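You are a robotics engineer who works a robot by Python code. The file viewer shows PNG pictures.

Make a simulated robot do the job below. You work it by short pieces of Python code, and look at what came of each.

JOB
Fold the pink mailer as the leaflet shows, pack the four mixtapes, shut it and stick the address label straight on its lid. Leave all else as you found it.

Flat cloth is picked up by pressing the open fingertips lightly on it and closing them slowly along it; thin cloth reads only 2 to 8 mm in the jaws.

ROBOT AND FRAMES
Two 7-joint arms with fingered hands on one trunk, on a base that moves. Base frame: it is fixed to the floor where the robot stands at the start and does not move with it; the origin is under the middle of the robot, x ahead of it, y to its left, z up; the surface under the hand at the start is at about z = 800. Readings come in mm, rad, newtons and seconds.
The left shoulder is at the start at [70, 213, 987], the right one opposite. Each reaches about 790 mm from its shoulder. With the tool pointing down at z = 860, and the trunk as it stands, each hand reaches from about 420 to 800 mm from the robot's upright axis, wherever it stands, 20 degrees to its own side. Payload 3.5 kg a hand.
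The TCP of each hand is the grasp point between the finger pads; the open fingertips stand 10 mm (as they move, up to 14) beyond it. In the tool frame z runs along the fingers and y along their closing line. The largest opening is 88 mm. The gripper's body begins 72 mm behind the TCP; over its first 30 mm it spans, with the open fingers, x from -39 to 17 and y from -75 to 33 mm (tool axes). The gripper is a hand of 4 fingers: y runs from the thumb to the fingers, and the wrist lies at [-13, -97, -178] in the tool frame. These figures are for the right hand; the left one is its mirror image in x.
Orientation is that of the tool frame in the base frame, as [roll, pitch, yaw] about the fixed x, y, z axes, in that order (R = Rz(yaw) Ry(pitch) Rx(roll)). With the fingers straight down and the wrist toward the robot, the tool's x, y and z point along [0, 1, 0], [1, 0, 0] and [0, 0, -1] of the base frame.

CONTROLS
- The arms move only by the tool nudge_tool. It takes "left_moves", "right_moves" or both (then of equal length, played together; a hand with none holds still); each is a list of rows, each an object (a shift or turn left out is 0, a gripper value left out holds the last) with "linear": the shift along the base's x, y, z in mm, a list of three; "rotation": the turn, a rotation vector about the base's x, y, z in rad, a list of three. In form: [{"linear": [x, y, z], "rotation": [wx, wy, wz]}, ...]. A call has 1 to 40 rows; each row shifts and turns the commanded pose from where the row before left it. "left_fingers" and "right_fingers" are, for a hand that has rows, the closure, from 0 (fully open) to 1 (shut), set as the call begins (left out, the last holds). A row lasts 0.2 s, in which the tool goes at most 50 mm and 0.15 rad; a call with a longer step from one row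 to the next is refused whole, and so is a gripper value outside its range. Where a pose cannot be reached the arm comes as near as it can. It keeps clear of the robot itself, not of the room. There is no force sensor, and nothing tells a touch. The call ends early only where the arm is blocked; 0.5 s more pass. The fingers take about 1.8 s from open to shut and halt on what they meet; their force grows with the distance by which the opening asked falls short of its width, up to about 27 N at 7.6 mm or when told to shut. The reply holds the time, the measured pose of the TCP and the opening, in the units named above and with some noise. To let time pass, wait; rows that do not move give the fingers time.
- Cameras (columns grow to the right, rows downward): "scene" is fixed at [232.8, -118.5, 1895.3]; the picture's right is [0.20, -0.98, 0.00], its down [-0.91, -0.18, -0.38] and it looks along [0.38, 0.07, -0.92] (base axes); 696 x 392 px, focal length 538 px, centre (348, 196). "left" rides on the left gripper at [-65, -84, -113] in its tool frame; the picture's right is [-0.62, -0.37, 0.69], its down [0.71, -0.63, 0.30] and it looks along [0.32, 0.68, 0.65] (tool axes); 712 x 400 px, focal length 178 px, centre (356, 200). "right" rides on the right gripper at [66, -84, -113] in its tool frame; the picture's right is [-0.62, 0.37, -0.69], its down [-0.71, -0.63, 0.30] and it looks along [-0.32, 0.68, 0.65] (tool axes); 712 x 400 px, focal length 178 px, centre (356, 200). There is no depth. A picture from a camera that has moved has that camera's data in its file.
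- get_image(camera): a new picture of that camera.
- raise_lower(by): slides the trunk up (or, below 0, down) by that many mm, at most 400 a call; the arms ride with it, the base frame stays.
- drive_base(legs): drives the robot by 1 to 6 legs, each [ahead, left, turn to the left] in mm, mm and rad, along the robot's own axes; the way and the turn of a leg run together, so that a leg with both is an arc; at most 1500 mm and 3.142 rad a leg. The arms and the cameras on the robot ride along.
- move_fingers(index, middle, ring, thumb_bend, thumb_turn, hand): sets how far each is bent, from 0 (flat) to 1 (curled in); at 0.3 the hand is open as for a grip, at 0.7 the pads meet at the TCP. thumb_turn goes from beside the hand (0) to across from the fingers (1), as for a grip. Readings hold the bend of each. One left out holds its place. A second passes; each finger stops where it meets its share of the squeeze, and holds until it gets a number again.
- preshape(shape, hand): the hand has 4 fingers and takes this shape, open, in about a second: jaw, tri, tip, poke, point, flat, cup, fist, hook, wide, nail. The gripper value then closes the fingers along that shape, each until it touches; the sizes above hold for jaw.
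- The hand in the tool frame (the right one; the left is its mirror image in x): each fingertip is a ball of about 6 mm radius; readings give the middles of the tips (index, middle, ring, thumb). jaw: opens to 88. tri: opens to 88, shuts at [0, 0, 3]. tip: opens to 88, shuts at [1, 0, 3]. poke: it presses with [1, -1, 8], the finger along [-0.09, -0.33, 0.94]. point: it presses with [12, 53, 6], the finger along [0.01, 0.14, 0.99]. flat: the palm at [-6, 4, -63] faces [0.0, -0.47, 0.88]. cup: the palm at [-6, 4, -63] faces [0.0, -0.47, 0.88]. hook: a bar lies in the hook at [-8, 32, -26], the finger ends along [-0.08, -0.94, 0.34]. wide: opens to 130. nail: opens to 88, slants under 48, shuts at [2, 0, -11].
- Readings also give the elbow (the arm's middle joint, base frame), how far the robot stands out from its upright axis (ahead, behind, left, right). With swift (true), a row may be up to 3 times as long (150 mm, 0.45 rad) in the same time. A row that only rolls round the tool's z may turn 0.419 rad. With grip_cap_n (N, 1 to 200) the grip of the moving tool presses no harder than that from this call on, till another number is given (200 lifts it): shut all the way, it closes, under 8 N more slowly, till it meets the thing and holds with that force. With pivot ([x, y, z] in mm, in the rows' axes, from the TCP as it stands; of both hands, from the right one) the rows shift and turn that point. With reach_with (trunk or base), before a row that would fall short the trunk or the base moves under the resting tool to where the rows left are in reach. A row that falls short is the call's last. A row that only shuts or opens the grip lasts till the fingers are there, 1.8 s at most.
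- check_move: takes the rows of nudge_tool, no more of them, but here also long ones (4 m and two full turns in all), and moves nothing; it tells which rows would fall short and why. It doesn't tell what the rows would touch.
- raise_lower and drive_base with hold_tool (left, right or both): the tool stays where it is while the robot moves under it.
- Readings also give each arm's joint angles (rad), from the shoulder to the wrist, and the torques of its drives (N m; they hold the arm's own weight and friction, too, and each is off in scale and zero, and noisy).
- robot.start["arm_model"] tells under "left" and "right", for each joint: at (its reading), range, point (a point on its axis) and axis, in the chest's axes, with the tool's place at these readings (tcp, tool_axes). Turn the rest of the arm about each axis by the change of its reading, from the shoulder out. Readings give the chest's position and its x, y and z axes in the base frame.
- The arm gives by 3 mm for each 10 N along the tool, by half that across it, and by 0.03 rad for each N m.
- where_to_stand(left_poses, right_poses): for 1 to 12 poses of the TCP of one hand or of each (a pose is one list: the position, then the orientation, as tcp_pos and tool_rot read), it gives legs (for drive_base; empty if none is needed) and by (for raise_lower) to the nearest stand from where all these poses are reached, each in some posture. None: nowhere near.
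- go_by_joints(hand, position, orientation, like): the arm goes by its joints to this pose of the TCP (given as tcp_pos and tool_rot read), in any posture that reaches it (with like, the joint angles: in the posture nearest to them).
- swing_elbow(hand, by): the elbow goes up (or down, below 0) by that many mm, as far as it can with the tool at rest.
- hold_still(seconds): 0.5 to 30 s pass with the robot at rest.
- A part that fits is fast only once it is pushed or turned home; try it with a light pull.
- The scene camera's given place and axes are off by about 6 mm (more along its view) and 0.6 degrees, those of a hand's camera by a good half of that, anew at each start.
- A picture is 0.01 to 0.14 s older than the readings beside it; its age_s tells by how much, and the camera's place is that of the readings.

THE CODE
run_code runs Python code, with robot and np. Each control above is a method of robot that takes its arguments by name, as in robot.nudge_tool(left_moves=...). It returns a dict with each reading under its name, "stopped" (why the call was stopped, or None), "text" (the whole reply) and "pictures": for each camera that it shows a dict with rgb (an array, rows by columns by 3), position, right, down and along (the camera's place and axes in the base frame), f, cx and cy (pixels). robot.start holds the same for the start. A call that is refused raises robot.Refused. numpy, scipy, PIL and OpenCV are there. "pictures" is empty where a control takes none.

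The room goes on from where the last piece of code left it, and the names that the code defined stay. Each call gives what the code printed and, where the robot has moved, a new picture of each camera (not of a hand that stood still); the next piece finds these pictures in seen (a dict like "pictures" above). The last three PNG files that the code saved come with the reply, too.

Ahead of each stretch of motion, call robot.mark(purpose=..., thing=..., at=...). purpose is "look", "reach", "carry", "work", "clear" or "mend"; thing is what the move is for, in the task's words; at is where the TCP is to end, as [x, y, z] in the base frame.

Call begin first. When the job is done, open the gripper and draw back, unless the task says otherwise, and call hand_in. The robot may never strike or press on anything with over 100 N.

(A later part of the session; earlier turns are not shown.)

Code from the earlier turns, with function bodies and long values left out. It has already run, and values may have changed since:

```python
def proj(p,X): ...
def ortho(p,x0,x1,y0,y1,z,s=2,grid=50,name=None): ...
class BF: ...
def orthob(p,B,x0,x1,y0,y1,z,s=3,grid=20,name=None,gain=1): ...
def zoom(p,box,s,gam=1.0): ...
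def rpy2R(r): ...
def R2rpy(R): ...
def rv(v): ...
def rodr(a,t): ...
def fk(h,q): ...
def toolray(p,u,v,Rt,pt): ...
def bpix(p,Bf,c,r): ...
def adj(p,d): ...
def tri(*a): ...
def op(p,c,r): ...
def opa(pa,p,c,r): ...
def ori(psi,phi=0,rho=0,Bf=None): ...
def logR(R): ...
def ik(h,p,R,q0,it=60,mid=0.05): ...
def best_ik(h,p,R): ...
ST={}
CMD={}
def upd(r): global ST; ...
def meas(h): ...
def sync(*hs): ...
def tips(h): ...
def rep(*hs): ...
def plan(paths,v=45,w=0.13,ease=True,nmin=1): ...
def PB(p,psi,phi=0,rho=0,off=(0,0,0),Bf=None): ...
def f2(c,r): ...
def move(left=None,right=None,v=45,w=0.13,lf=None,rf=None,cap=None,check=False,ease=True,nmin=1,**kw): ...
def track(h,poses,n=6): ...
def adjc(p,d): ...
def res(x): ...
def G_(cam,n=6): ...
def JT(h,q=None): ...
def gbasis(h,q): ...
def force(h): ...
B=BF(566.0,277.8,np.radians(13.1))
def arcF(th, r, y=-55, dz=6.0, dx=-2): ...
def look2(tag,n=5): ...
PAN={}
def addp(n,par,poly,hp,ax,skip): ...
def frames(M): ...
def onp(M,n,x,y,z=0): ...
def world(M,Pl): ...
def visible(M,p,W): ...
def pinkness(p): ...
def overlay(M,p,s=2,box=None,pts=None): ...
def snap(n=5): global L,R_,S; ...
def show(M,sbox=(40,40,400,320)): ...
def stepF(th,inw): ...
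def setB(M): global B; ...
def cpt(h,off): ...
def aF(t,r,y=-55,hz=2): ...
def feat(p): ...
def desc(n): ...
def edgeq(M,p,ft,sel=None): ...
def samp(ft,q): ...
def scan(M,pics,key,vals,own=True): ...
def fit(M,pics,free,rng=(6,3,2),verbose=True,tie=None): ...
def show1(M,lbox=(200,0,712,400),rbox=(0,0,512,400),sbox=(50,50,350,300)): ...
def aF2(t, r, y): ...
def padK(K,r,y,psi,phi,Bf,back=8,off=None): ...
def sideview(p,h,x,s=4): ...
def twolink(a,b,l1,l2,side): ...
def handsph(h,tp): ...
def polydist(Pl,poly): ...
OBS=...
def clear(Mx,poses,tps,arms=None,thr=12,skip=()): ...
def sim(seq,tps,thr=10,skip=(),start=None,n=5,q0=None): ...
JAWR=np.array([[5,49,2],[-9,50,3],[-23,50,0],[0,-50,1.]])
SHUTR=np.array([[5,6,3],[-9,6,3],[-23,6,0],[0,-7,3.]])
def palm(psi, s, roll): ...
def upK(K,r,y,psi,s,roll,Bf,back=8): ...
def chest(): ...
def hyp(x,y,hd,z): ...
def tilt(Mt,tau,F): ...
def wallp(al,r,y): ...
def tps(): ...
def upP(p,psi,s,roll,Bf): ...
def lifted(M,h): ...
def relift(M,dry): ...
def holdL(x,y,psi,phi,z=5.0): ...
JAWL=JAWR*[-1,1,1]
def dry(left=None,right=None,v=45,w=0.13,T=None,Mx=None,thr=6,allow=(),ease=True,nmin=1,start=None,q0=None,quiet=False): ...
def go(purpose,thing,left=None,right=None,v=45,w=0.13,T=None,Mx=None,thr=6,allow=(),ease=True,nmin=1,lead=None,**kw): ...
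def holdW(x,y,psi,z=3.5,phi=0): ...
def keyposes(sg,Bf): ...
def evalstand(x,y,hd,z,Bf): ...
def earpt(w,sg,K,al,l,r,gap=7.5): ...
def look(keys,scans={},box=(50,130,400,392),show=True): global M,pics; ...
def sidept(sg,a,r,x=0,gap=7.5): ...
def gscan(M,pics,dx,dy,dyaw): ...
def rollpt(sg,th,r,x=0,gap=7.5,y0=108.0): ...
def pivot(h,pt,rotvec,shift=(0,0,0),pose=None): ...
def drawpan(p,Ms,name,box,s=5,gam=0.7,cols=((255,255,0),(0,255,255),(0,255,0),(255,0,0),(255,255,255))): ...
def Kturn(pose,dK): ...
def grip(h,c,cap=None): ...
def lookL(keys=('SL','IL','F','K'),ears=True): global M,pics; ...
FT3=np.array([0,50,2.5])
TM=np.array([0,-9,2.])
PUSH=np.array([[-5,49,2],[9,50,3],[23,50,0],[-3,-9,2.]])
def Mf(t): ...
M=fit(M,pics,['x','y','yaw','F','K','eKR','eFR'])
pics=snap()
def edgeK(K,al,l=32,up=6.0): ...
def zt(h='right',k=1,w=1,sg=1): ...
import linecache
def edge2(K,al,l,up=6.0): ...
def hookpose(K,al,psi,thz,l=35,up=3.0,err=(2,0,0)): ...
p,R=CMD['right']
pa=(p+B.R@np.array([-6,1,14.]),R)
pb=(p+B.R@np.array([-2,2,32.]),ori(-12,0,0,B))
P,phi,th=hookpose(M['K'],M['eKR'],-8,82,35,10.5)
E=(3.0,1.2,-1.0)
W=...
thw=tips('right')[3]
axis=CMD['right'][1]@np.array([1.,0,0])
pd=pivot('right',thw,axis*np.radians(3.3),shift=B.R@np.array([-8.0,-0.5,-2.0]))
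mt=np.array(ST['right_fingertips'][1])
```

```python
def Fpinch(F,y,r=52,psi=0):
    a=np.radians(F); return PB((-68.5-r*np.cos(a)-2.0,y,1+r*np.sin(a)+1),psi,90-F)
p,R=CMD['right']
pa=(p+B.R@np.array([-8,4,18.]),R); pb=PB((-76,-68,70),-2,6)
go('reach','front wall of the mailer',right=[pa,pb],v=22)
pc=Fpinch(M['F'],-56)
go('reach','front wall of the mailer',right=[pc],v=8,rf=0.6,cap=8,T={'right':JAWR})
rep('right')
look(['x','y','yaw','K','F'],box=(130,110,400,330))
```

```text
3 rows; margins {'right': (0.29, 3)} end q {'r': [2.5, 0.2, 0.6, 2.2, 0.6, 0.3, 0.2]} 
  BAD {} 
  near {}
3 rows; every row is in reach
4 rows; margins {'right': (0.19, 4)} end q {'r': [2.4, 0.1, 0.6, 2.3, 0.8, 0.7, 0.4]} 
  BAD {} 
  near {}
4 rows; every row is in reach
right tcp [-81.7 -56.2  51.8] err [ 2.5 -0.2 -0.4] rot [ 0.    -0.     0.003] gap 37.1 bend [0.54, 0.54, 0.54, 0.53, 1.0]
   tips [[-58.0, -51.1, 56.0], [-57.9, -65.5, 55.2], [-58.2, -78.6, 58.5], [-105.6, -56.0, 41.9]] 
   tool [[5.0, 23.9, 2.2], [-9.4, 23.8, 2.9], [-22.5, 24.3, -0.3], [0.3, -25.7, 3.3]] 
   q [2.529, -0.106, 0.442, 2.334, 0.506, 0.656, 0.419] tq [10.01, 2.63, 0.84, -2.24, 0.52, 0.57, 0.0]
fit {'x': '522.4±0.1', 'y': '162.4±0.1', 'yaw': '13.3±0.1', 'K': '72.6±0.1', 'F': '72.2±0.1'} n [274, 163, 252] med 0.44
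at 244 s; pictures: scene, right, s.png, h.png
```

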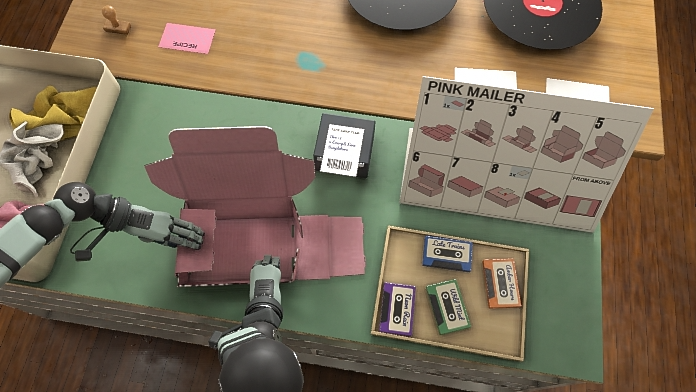

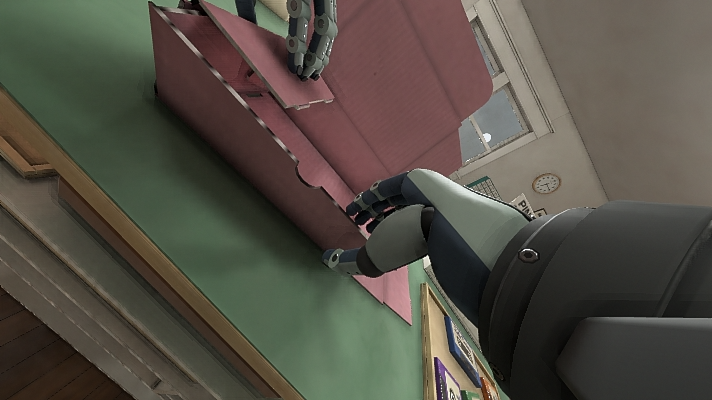

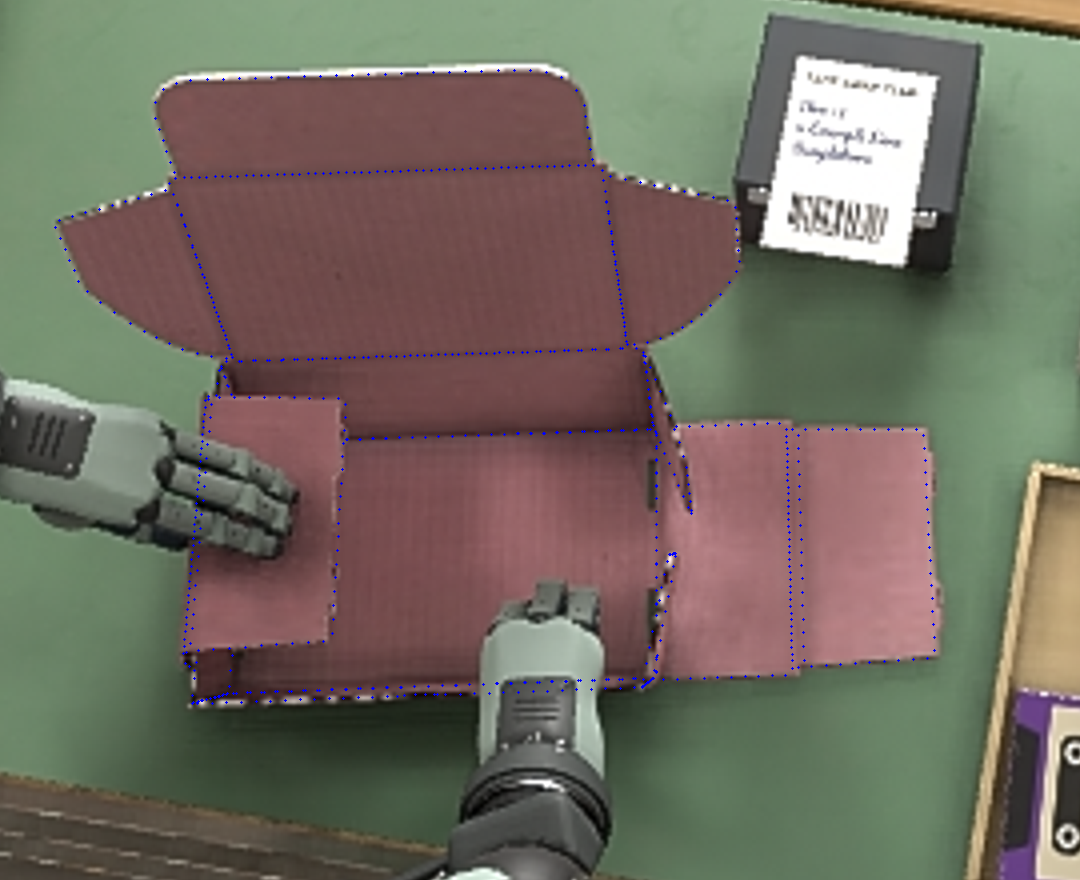

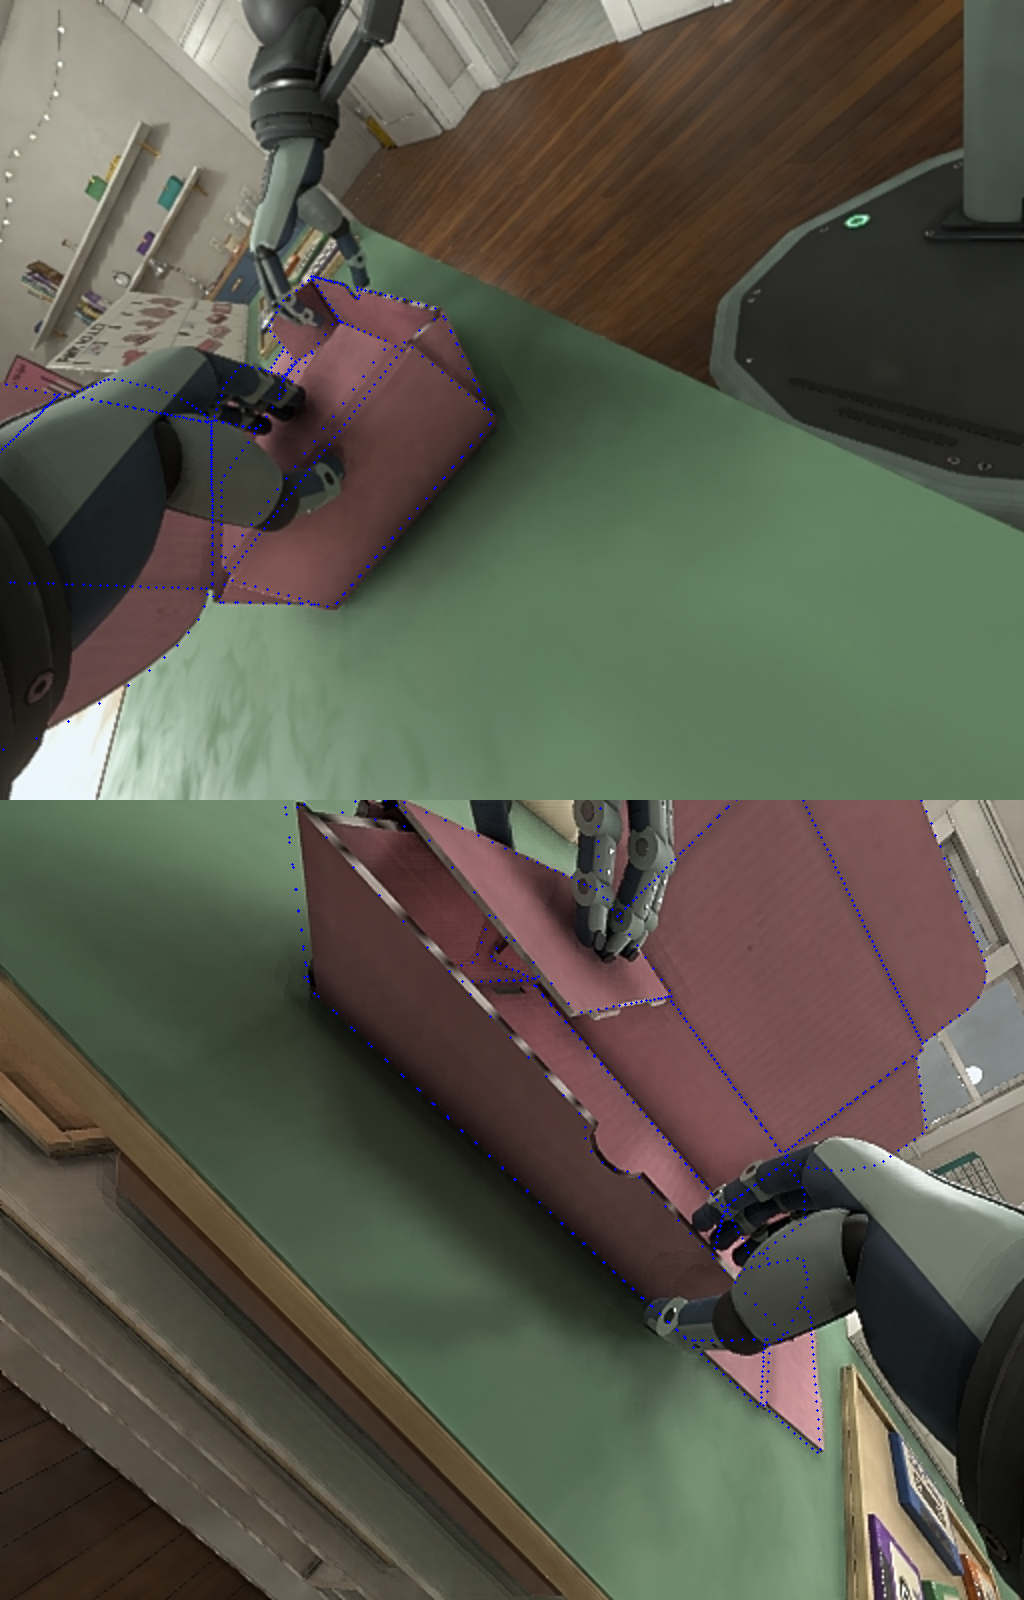

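```python
print(ST['time'] if 'time' in ST else '', M['F'], M['K'], B.l(CMD['right'][0]).round(1))
robot.mark(purpose='reach',thing='front wall of the mailer',at=[round(float(a),1) for a in CMD['right'][0]])
p,R=CMD['right']
go('reach','front wall of the mailer',right=[(p+B.R@np.array([-3.0,0,0]),R)],v=8,rf=1.0,cap=9,T={'right':JAWR})
r=grip('right',1.0); rep('right')
def Fturn(pose,dF): return pivot('right',B.w((-68.5,0,1)),B.R@np.array([0,1.,0])*np.radians(dF),pose=pose)
look(['x','y','yaw','K','F'],show=False)
P0=CMD['right']; dF=90.5-M['F']; print(dF,ST['right_finger_gap'])
if ST['right_finger_gap']<5:
    go('work','front wall of the mailer',right=[Fturn(P0,dF/2),Fturn(P0,dF)],v=8,w=0.08)
    rep(); print(force('right'),force('left'))
    look(['x','y','yaw','K','F'],scans={'F':(70,98,1.)},show=False); lookL(('SL','IL')); show1(M,sbox=(130,110,400,330))
```

```text
72.235998812311 72.61619300863305 [-85.  -57.4  52.2]
1 rows; margins {'right': (0.17, 1)} end q {'r': [2.5, -0.0, 0.5, 2.3, 0.6, 0.7, 0.4]} 
  BAD {} 
  near {}
1 rows; every row is in reach
right tcp [-85.2 -58.3  53.2] err [ 2.9 -0.9  1. ] rot [-0.002 -0.     0.001] gap 0.0 bend [0.69, 0.7, 0.7, 0.69, 1.0]
   tips [[-78.0, -53.1, 50.8], [-77.9, -67.1, 50.4], [-79.3, -80.8, 54.3], [-92.3, -58.5, 48.2]] 
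   tool [[5.2, 6.3, 4.2], [-8.8, 6.2, 4.6], [-22.5, 5.8, 0.5], [-0.1, -8.2, 2.9]] 
   q [2.534, -0.106, 0.442, 2.346, 0.51, 0.66, 0.424] tq [9.9, 2.73, 0.75, -2.08, 0.29, 0.19, -0.07]
fit {'x': '521.7±0.1', 'y': '161.0±0.1', 'yaw': '13.3±0.1', 'K': '72.2±0.0', 'F': '72.9±0.2'} n [287, 142, 302] med 0.39
17.632341168892225 0.0
5 rows; margins {'right': (0.2, 1)} end q {'r': [2.4, 0.2, 0.7, 2.1, 0.7, 0.2, 0.0]} 
  BAD {} 
  near {'r.thumb/F': (-8, 3), 'r.idx/F': (-1, 1), 'r.rng/F': (-1, 1), 'r.mid/F': (-1, 1)}
5 rows; every row is in reach
left tcp [ -5.1 118.6  70.8] err [-0.  -2.5 -2. ] rot [-0.001  0.003 -0.002] gap 36.8 bend [0.32, 0.31, 0.3, 0.65, 1.0]
   tips [[-16.7, 73.6, 81.9], [-5.0, 68.6, 80.9], [8.8, 68.0, 85.7], [-6.1, 123.7, 71.6]] 
   tool [[-3.6, 47.6, 3.0], [8.8, 50.0, 4.8], [22.5, 49.7, -0.4], [-1.9, -4.4, -2.2]] 
   q [1.922, 0.517, 0.831, 1.295, 0.017, -0.991, -1.719] tq [13.67, -1.99, 3.38, -1.4, -0.7, -0.02, 0.04]
right tcp [-69.7 -56.3  54.6] err [ 1.  -0.2 -0.8] rot [ 0.002  0.005 -0.001] gap 0.0 bend [0.7, 0.71, 0.71, 0.7, 1.0]
   tips [[-66.4, -50.1, 51.6], [-66.0, -66.2, 51.7], [-66.1, -79.6, 54.4], [-78.0, -56.4, 52.1]] 
   tool [[6.2, 3.4, 2.9], [-9.9, 3.8, 2.7], [-23.3, 3.6, 0.0], [-0.1, -8.2, 2.9]] 
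   q [2.541, 0.023, 0.422, 2.105, 0.374, 0.127, 0.147] tq [11.61, 1.62, 1.85, -4.18, -0.16, 0.57, 0.06]
(array([ 0.9, -0.8, -3.4]), array([ 1.12,  0.38,  0.76, -1.  , -0.21,  0.05,  0.02])) (array([-0. ,  1.6,  3. ]), array([-1.34, -0.67, -0.9 ,  0.76,  0.13,  0.14, -0.02]))
fit {'x': '522.7±0.1', 'y': '161.0±0.1', 'yaw': '13.3±0.0', 'K': '72.2±0.1', 'F': '87.5±0.1'} n [316, 121, 279] med 0.34
fit {'SL': '86.9±0.2', 'IL': '50.2±0.4'} n [340, 127, 274] med 0.32
TL 46.04125790163068
at 246 s; pictures: scene, right, s.png, h.png
```

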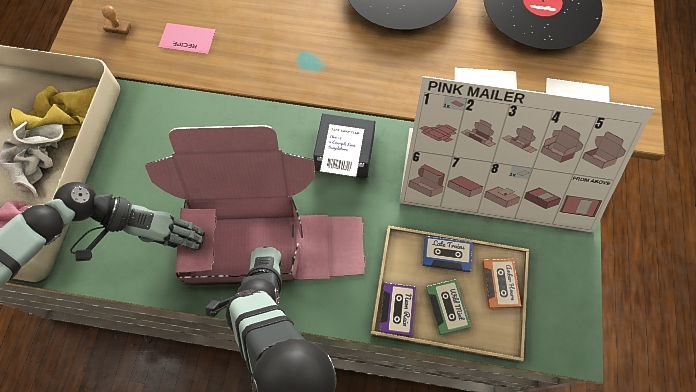

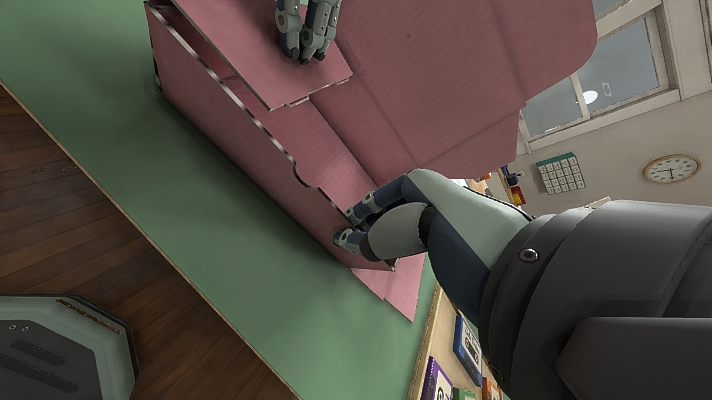

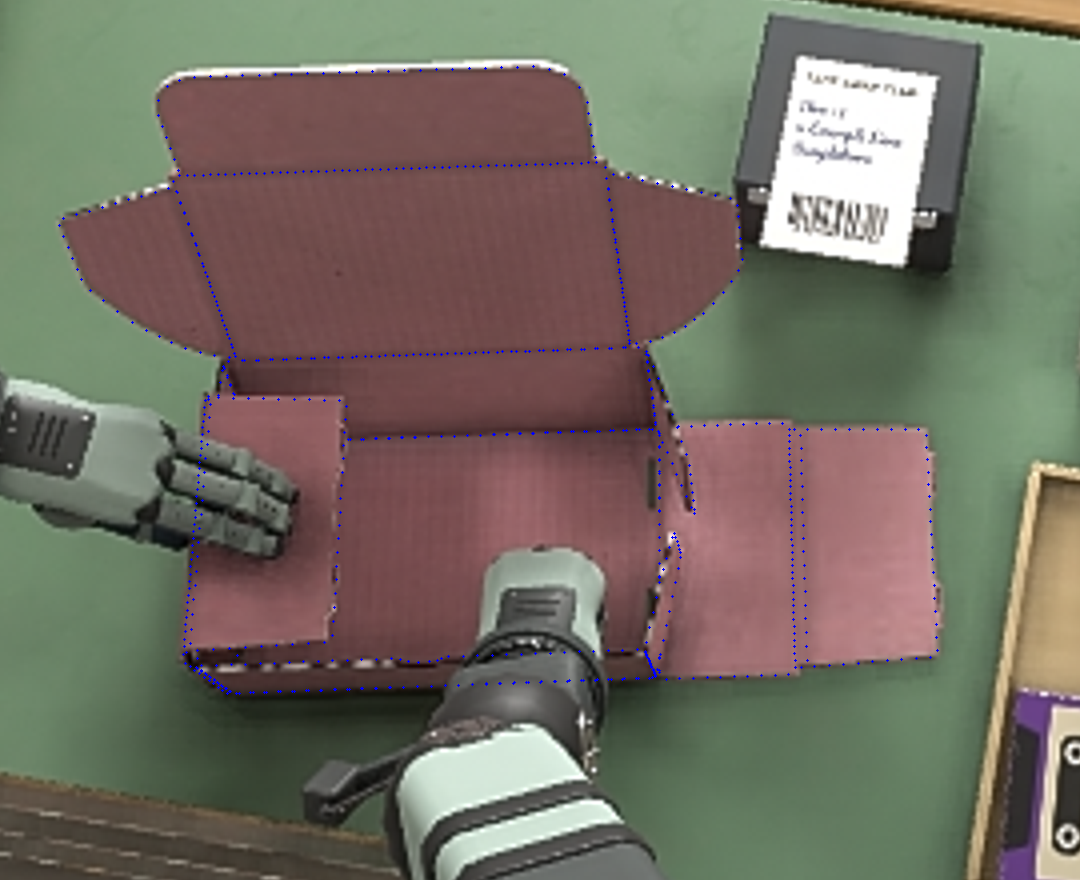

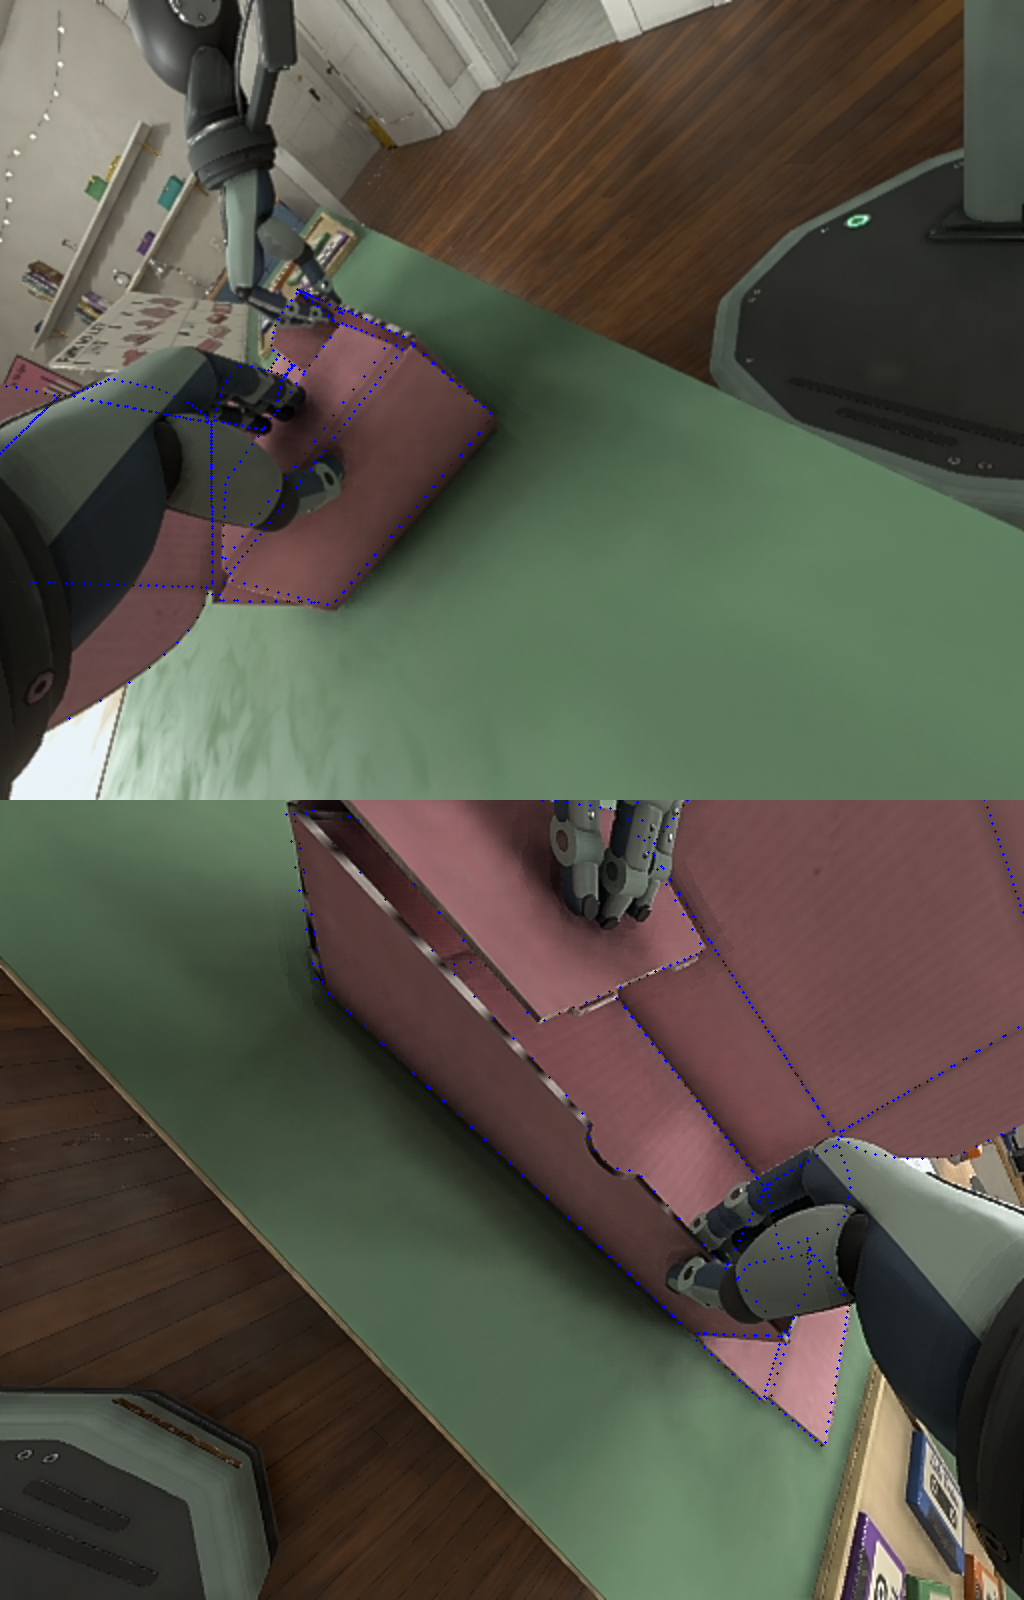

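```python
print(B.l(CMD['left'][0]+CMD['left'][1]@FT3))
pl=PB((-5,64,81),-90,25,off=FT3)
print('thumb nominal',B.l(pl[0]+pl[1]@TM).round(1))
go('work','left inner wall of the mailer',left=[pl],right=[Fturn(CMD['right'],3.0)],v=4,w=0.05,lead='left')
rep(); print(force('right'),force('left'))
look(['x','y','yaw','K','F'],scans={'F':(80,98,1.),'K':(66,92,1.)},show=False); lookL(('SL','IL')); show1(M,sbox=(130,110,400,330))
```

```text
[-14.46843409  73.4036784   85.        ]
thumb nominal [ -5.  117.7  56.5]
6 rows; margins {'left': (0.93, 1), 'right': (0.42, 1)} end q {'l': [1.9, 0.6, 0.9, 1.4, -0.1, -0.8, -1.6], 'r': [2.4, 0.2, 0.7, 2.0, 0.7, 0.1, 0.0]} 
  BAD {} 
  near {'l.thumb/SL': (-7, 6), 'r.idx/F': (-4, 1), 'l.mid/IL': (-4, 6), 'r.rng/F': (-3, 1), 'r.mid/F': (-3, 1), 'l.idx/IL': (-3, 5), 'r.thumb/F': (-2, 4), 'l.thumb/TL': (0, 3), 'l.rng/IL': (1, 5)}
6 rows; every row is in reach
left tcp [ -3.6 109.5  63.6] err [ 1.4 -0.8  1.5] rot [ 0.002 -0.003 -0.003] gap 42.3 bend [0.32, 0.31, 0.3, 0.7, 1.0]
   tips [[-7.4, 65.1, 80.9], [3.8, 62.8, 80.0], [18.7, 64.5, 85.0], [-4.0, 116.9, 56.3]] 
   tool [[-3.6, 47.6, 3.0], [7.6, 49.3, 4.8], [22.5, 49.7, -0.4], [-0.4, -9.7, 3.5]] 
   q [1.845, 0.639, 0.908, 1.429, -0.051, -0.775, -1.656] tq [11.04, -5.08, 4.13, -0.41, -1.07, 0.11, 0.13]
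right tcp [-67.2 -58.6  54.5] err [ 1.6 -2.6 -1. ] rot [-0.006 -0.001  0.002] gap 0.0 bend [0.7, 0.71, 0.71, 0.68, 1.0]
   tips [[-64.1, -52.4, 51.3], [-63.8, -67.1, 51.5], [-63.6, -81.8, 54.3], [-74.8, -58.5, 53.8]] 
   tool [[6.2, 3.4, 2.9], [-8.5, 3.7, 2.7], [-23.3, 3.6, 0.0], [0.1, -7.5, 1.4]] 
   q [2.527, 0.026, 0.417, 2.054, 0.368, 0.045, 0.12] tq [12.09, 1.66, 3.09, -4.67, -0.9, 0.7, 0.14]
(array([ 0.4, -3.4, -3.9]), array([ 1.34,  0.46,  1.96, -1.4 , -0.93,  0.23,  0.1 ])) (array([-1. ,  8.5,  6.8]), array([-3.32, -3.77, -0.71,  1.07,  0.02,  0.22,  0.07]))
fit {'x': '527.0±0.1', 'y': '159.7±0.1', 'yaw': '12.7±0.0', 'K': '72.5±0.1', 'F': '87.9±0.1'} n [350, 186, 246] med 0.36
fit {'SL': '89.2±0.2', 'IL': '46.2±0.6'} n [352, 183, 264] med 0.45
TL 48.09660214946293
at 248 s; pictures: scene, right, left, s.png, h.png
```

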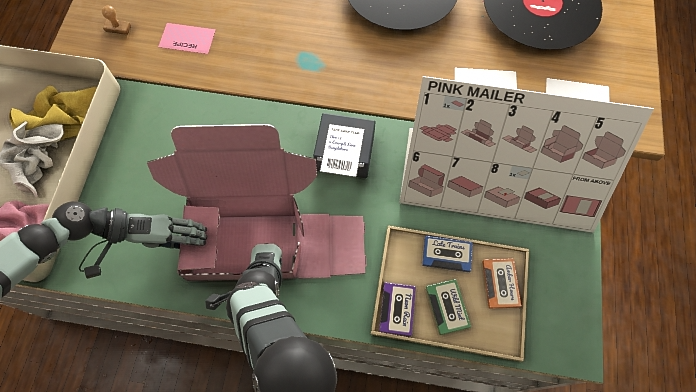

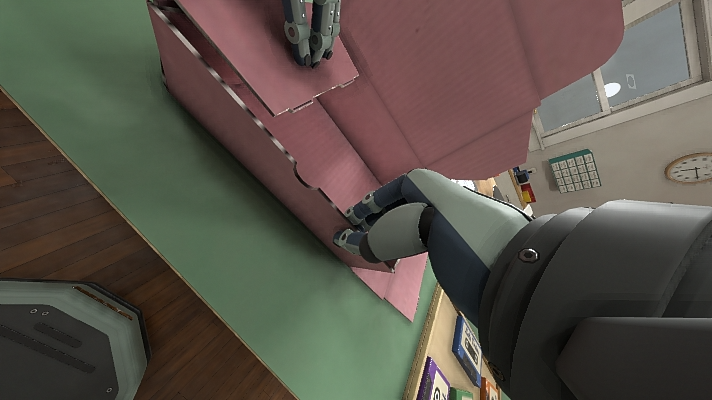

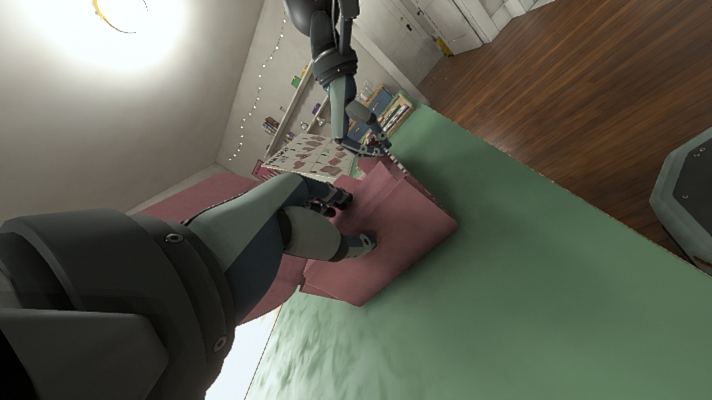

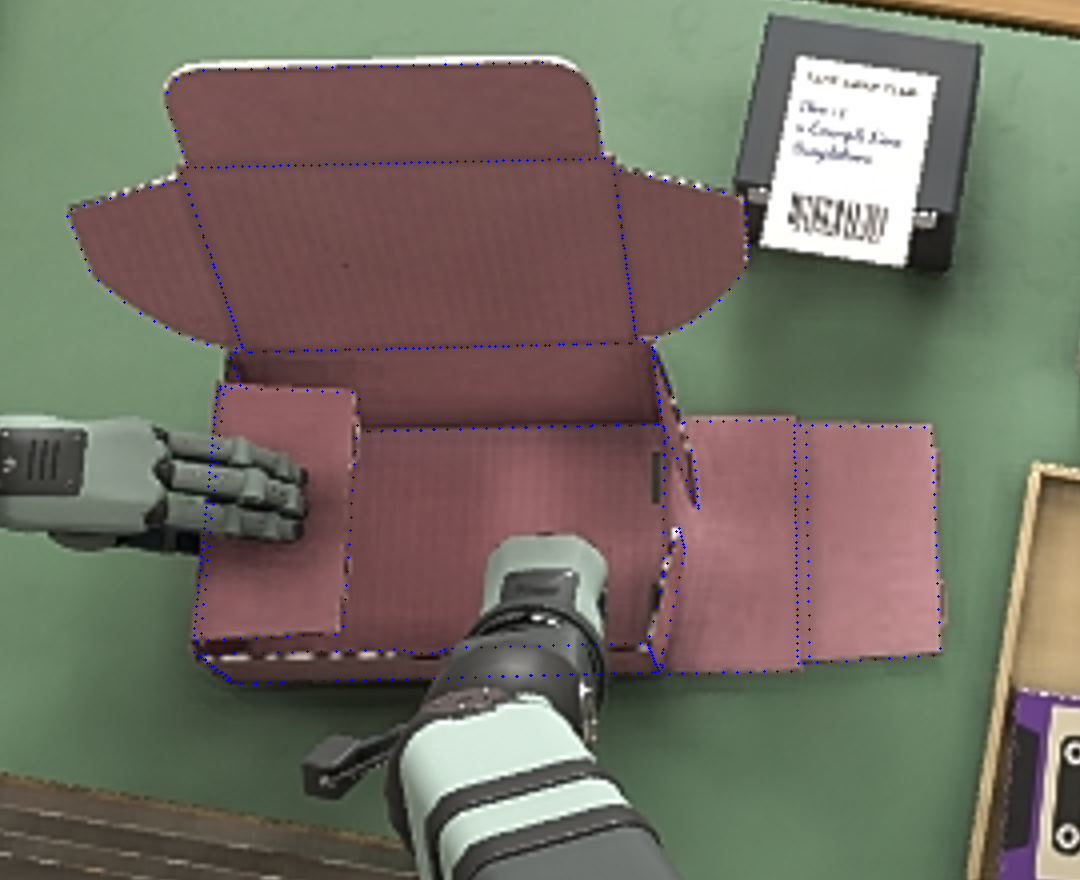

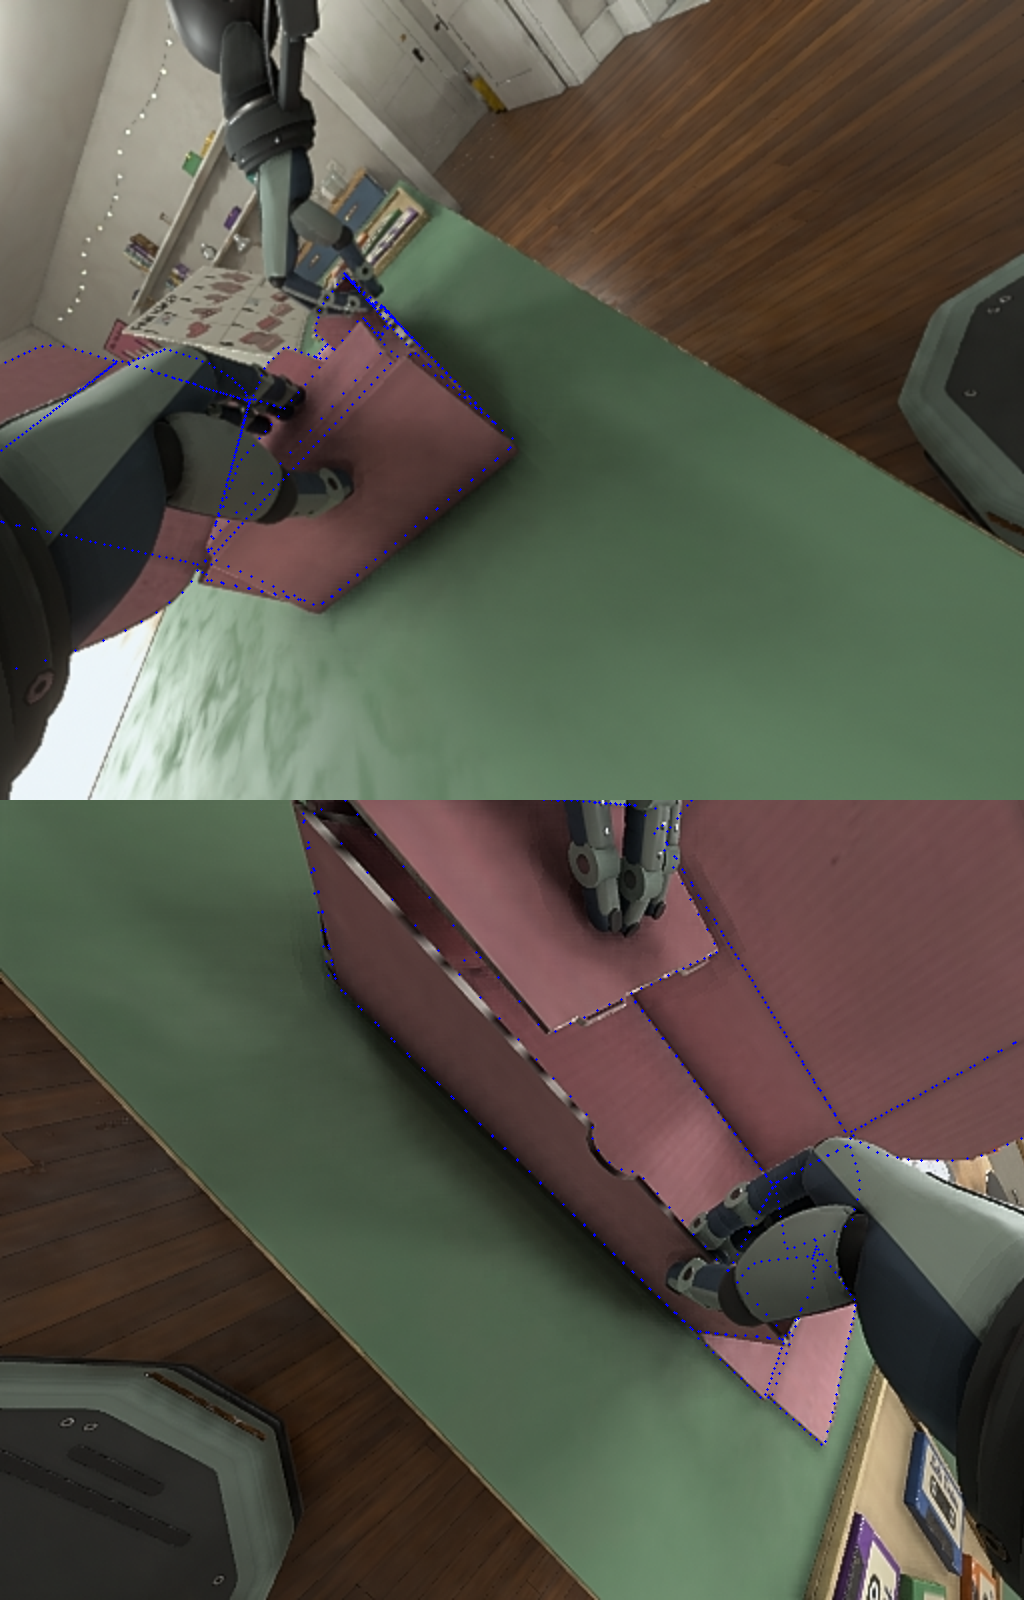

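```python
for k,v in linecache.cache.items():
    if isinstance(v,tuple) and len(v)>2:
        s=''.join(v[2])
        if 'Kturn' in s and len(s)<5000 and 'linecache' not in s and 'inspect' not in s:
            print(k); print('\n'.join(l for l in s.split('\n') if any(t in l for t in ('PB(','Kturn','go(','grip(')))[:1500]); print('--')
M=fit(M,pics,['eKR','eFR'])
def Kpinch(psi,al=None,l=44,r=47,phi=0):
    K=M['K']; pt=earpt(1,1,K,al or M['eKR'],l,r,0); P=PB(pt,psi,phi)
    return pivot('right',B.w(pt),B.R@np.array([0,1.,0])*np.radians((90-K)*0.5),pose=P)
HALF=(np.array(JAWR)+np.array(SHUTR))/2
for psi in (55,65,75):
    Pk=Kpinch(psi); up=(Pk[0]+np.array([0,0,42.]),Pk[1]); p,R=CMD['right']
    W=[(p+np.array([0,0,34.]),R),up,Pk,Kturn(Pk,9),Kturn(Pk,17)]
    print(psi,B.l(Pk[0]).round(1)); dry(right=W,v=30,T={'right':HALF},Mx=lambda t:{**M,'K':M['K'] if t<0.85 else M['K']+17*(t-.85)/.15})
```

```text
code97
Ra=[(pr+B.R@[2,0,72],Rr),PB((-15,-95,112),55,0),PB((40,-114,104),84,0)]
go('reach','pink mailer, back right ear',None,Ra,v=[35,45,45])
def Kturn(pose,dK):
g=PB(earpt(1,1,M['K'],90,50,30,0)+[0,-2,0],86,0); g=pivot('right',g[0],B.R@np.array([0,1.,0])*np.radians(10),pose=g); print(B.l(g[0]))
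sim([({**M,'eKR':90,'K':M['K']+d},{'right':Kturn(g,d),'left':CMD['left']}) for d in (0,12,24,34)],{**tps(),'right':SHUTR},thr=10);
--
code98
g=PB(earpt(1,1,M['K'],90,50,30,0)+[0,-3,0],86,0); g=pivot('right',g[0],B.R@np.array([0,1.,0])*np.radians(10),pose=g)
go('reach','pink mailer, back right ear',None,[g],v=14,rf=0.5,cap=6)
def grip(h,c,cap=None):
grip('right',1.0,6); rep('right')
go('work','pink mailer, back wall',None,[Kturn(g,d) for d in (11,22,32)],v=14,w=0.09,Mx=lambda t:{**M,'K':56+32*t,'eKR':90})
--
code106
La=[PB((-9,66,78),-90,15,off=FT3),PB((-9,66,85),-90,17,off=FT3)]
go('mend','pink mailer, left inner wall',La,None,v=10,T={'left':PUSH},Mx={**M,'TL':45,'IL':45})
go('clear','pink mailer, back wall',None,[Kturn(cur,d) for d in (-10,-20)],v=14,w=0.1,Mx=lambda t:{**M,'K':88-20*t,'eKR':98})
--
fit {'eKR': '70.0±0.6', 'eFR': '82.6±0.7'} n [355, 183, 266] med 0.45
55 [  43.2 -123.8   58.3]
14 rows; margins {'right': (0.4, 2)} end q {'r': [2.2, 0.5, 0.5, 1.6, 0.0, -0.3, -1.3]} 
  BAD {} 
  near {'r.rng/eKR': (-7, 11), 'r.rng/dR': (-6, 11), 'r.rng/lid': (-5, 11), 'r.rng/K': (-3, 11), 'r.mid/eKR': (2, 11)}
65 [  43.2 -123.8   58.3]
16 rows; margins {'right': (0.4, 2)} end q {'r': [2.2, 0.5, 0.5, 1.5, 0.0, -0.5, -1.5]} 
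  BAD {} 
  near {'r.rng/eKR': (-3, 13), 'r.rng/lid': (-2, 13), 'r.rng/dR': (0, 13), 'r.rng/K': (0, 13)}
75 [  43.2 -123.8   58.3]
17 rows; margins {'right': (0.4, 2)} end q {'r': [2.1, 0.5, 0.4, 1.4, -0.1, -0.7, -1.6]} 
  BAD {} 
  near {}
at 248 s; pictures: none, as the robot has not moved
```

```python
robot.mark(purpose='clear',thing='front wall of the mailer',at=[round(float(a),1) for a in CMD['right'][0]])
grip('right',0.55)
Pk=Kpinch(80,l=50,r=40); up=(Pk[0]+np.array([0,0,42.]),Pk[1]); p,R=CMD['right']
go('reach','back-right ear of the mailer',right=[(p+np.array([0,0,34.]),R),PB((-15,-98,100),42,0),up],v=30,T={'right':HALF})
rep(); print(force('right'),force('left'))
look(['x','y','yaw','K','F','eKR'],scans={'F':(66,94,1.),'K':(66,92,1.)},show=False); lookL(('SL','IL')); show1(M,sbox=(130,110,400,330))
```

```text
14 rows; margins {'right': (0.4, 2)} end q {'r': [2.0, 0.3, 0.6, 0.9, 0.1, -1.3, -1.5]} 
  BAD {} 
  near {}
14 rows; every row is in reach
left tcp [-10.1 110.2  61.4] err [ 0.  -2.3 -0.7] rot [-0.001 -0.003 -0.002] gap 40.6 bend [0.32, 0.31, 0.3, 0.68, 1.0]
   tips [[-13.3, 65.8, 78.8], [-0.6, 64.6, 77.3], [12.8, 65.6, 82.9], [-12.2, 116.4, 56.3]] 
   tool [[-3.6, 47.6, 3.0], [9.1, 48.1, 5.0], [22.5, 49.7, -0.4], [-2.1, -7.7, 2.0]] 
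   q [1.843, 0.641, 0.909, 1.438, -0.054, -0.768, -1.658] tq [12.28, -2.32, 3.41, -1.31, -0.64, 0.09, 0.06]
right tcp [  38.9 -127.1   95.2] err [ 3.2 -1.2 -0.1] rot [-0.006 -0.     0.003] gap 39.6 bend [0.52, 0.53, 0.52, 0.51, 1.0]
   tips [[37.9, -101.4, 91.6], [51.5, -103.1, 89.9], [65.0, -106.2, 90.3], [33.5, -153.3, 93.7]] 
   tool [[4.8, 25.2, 3.5], [-9.0, 25.9, 3.2], [-22.6, 25.1, 0.7], [0.5, -26.7, 2.5]] 
   q [1.958, 0.321, 0.428, 0.812, -0.38, -1.279, -1.127] tq [17.56, -1.17, 2.39, -4.51, -0.45, 0.12, -0.01]
(array([-0.7,  0.5, -1.7]), array([ 1.06,  0.16,  0.23, -0.62, -0.04,  0.1 , -0.08])) (array([-0.8,  2.1,  4.5]), array([-2.04, -1.03, -1.44,  0.14,  0.46,  0.2 , -0.  ]))
fit {'x': '529.6±0.1', 'y': '156.7±0.1', 'yaw': '14.0±0.1', 'K': '72.9±0.0', 'F': '73.3±0.2', 'eKR': '70.8±0.7'} n [250, 225, 243] med 0.44
fit {'SL': '88.7±0.2', 'IL': '50.3±0.6'} n [251, 228, 262] med 0.50
TL 48.628476602023596
at 254 s; pictures: scene, right, s.png, h.png
```

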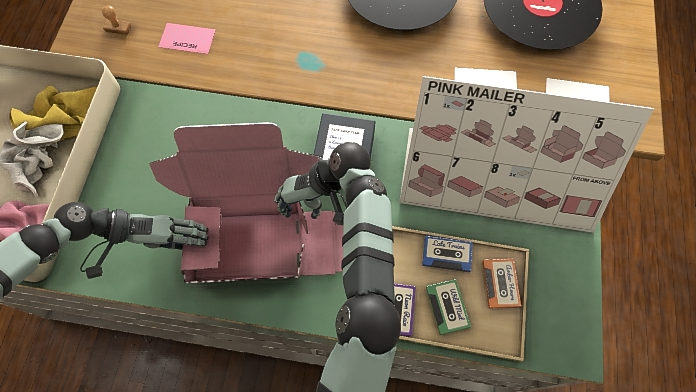

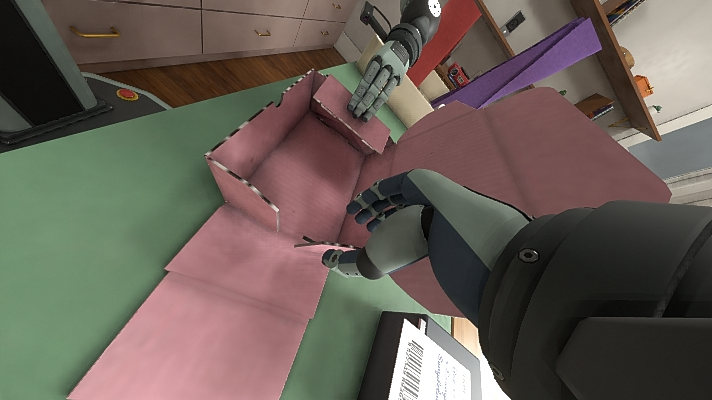

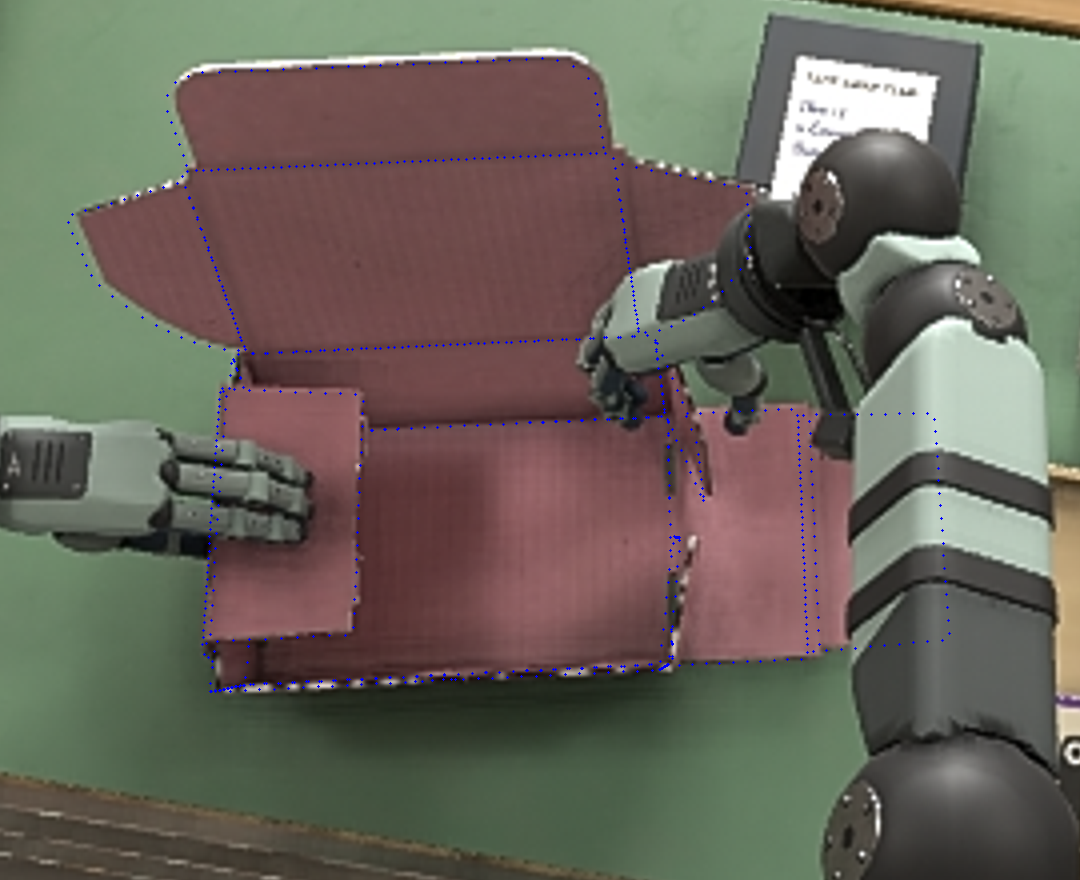

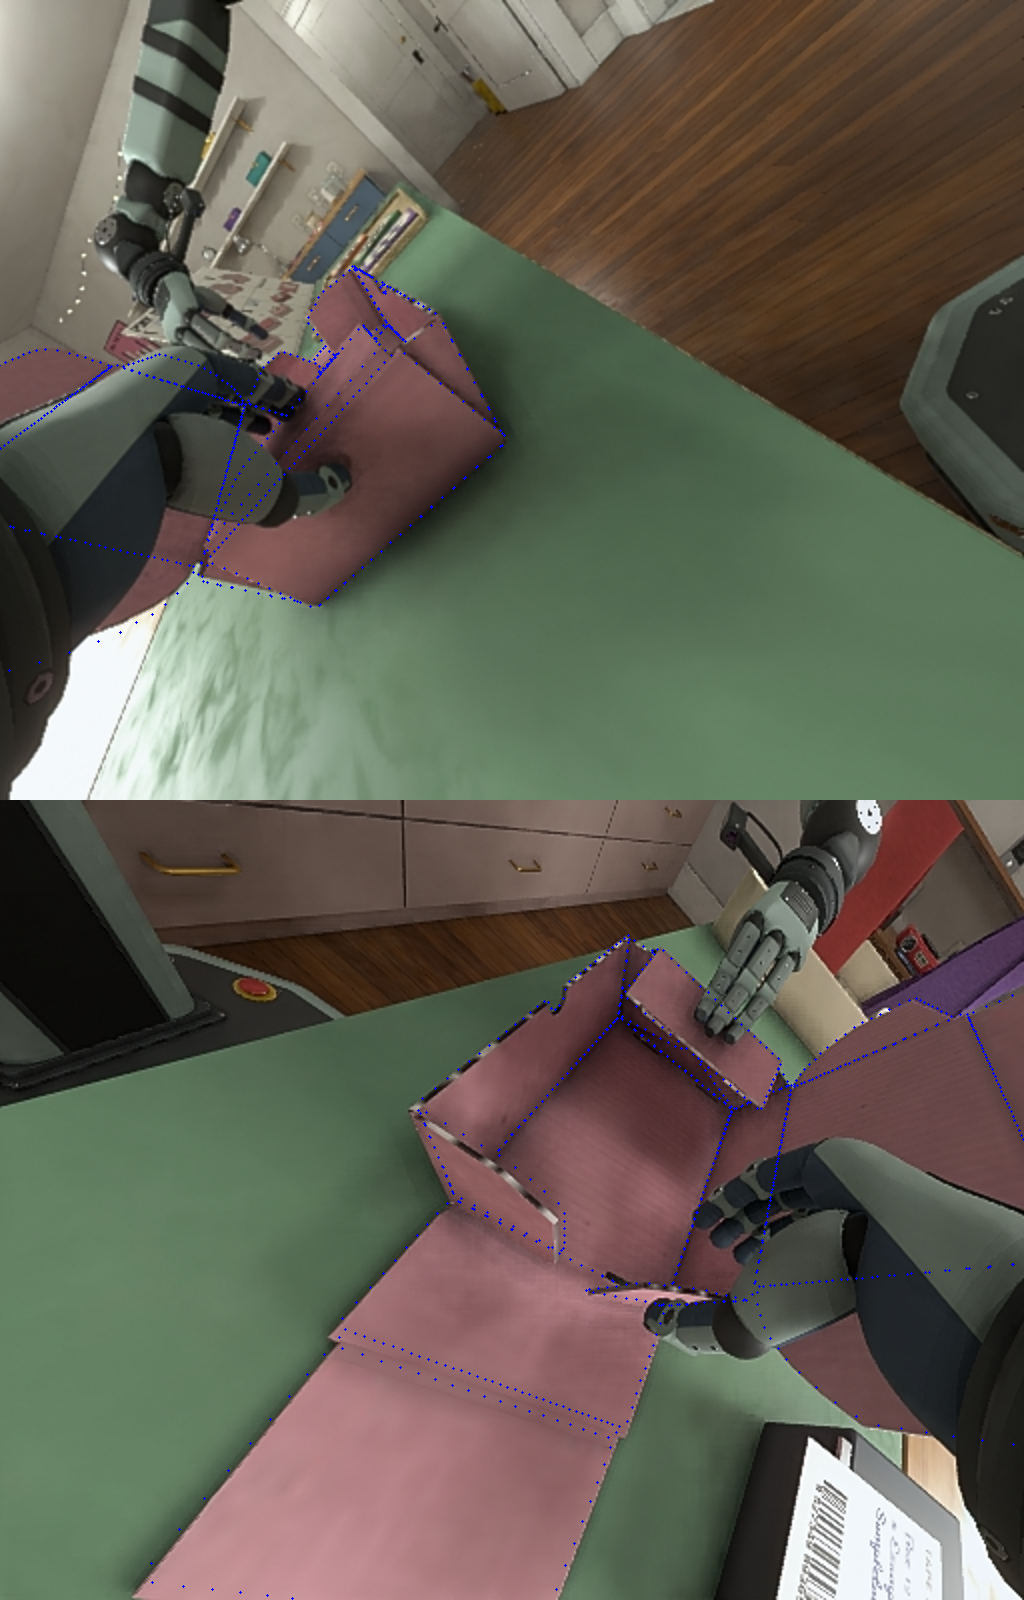

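```python
print(OBS.keys()); print(np.round(PAN['dL']['poly'],1).tolist())
T_=frames({**M,'K':90}); print(B.l(np.array([T_['dL'][1]+T_['dL'][0]@np.r_[q,0] for q in PAN['dL']['poly']])).round(0).tolist())
print(JAWL,PUSH); print(chest())
```

```text
dict_keys(['disp', 'basket', 'tray', 'leaf', 'table', 'cloth', 'label'])
[[139.0, 101.0], [142.0, 115.0], [150.0, 128.0], [165.0, 143.0], [182.0, 154.0], [198.0, 162.0], [244.0, 162.0], [264.0, 101.0]]
[[68.0, 101.0, 72.0], [68.0, 115.0, 75.0], [69.0, 128.0, 83.0], [68.0, 143.0, 98.0], [68.0, 154.0, 115.0], [68.0, 162.0, 131.0], [68.0, 162.0, 177.0], [68.0, 101.0, 197.0]]
[[ -5.  49.   2.]
 [  9.  50.   3.]
 [ 23.  50.   0.]
 [ -0. -50.   1.]] [[-5. 49.  2.]
 [ 9. 50.  3.]
 [23. 50.  0.]
 [-3. -9.  2.]]
(array([ -28.5,  102. , 1048.1]), array([[ 9.833e-01, -1.817e-01,  3.800e-03],
       [ 1.817e-01,  9.834e-01,  9.000e-04],
       [-3.900e-03, -2.000e-04,  1.000e+00]]))
at 254 s; pictures: none, as the robot has not moved
```

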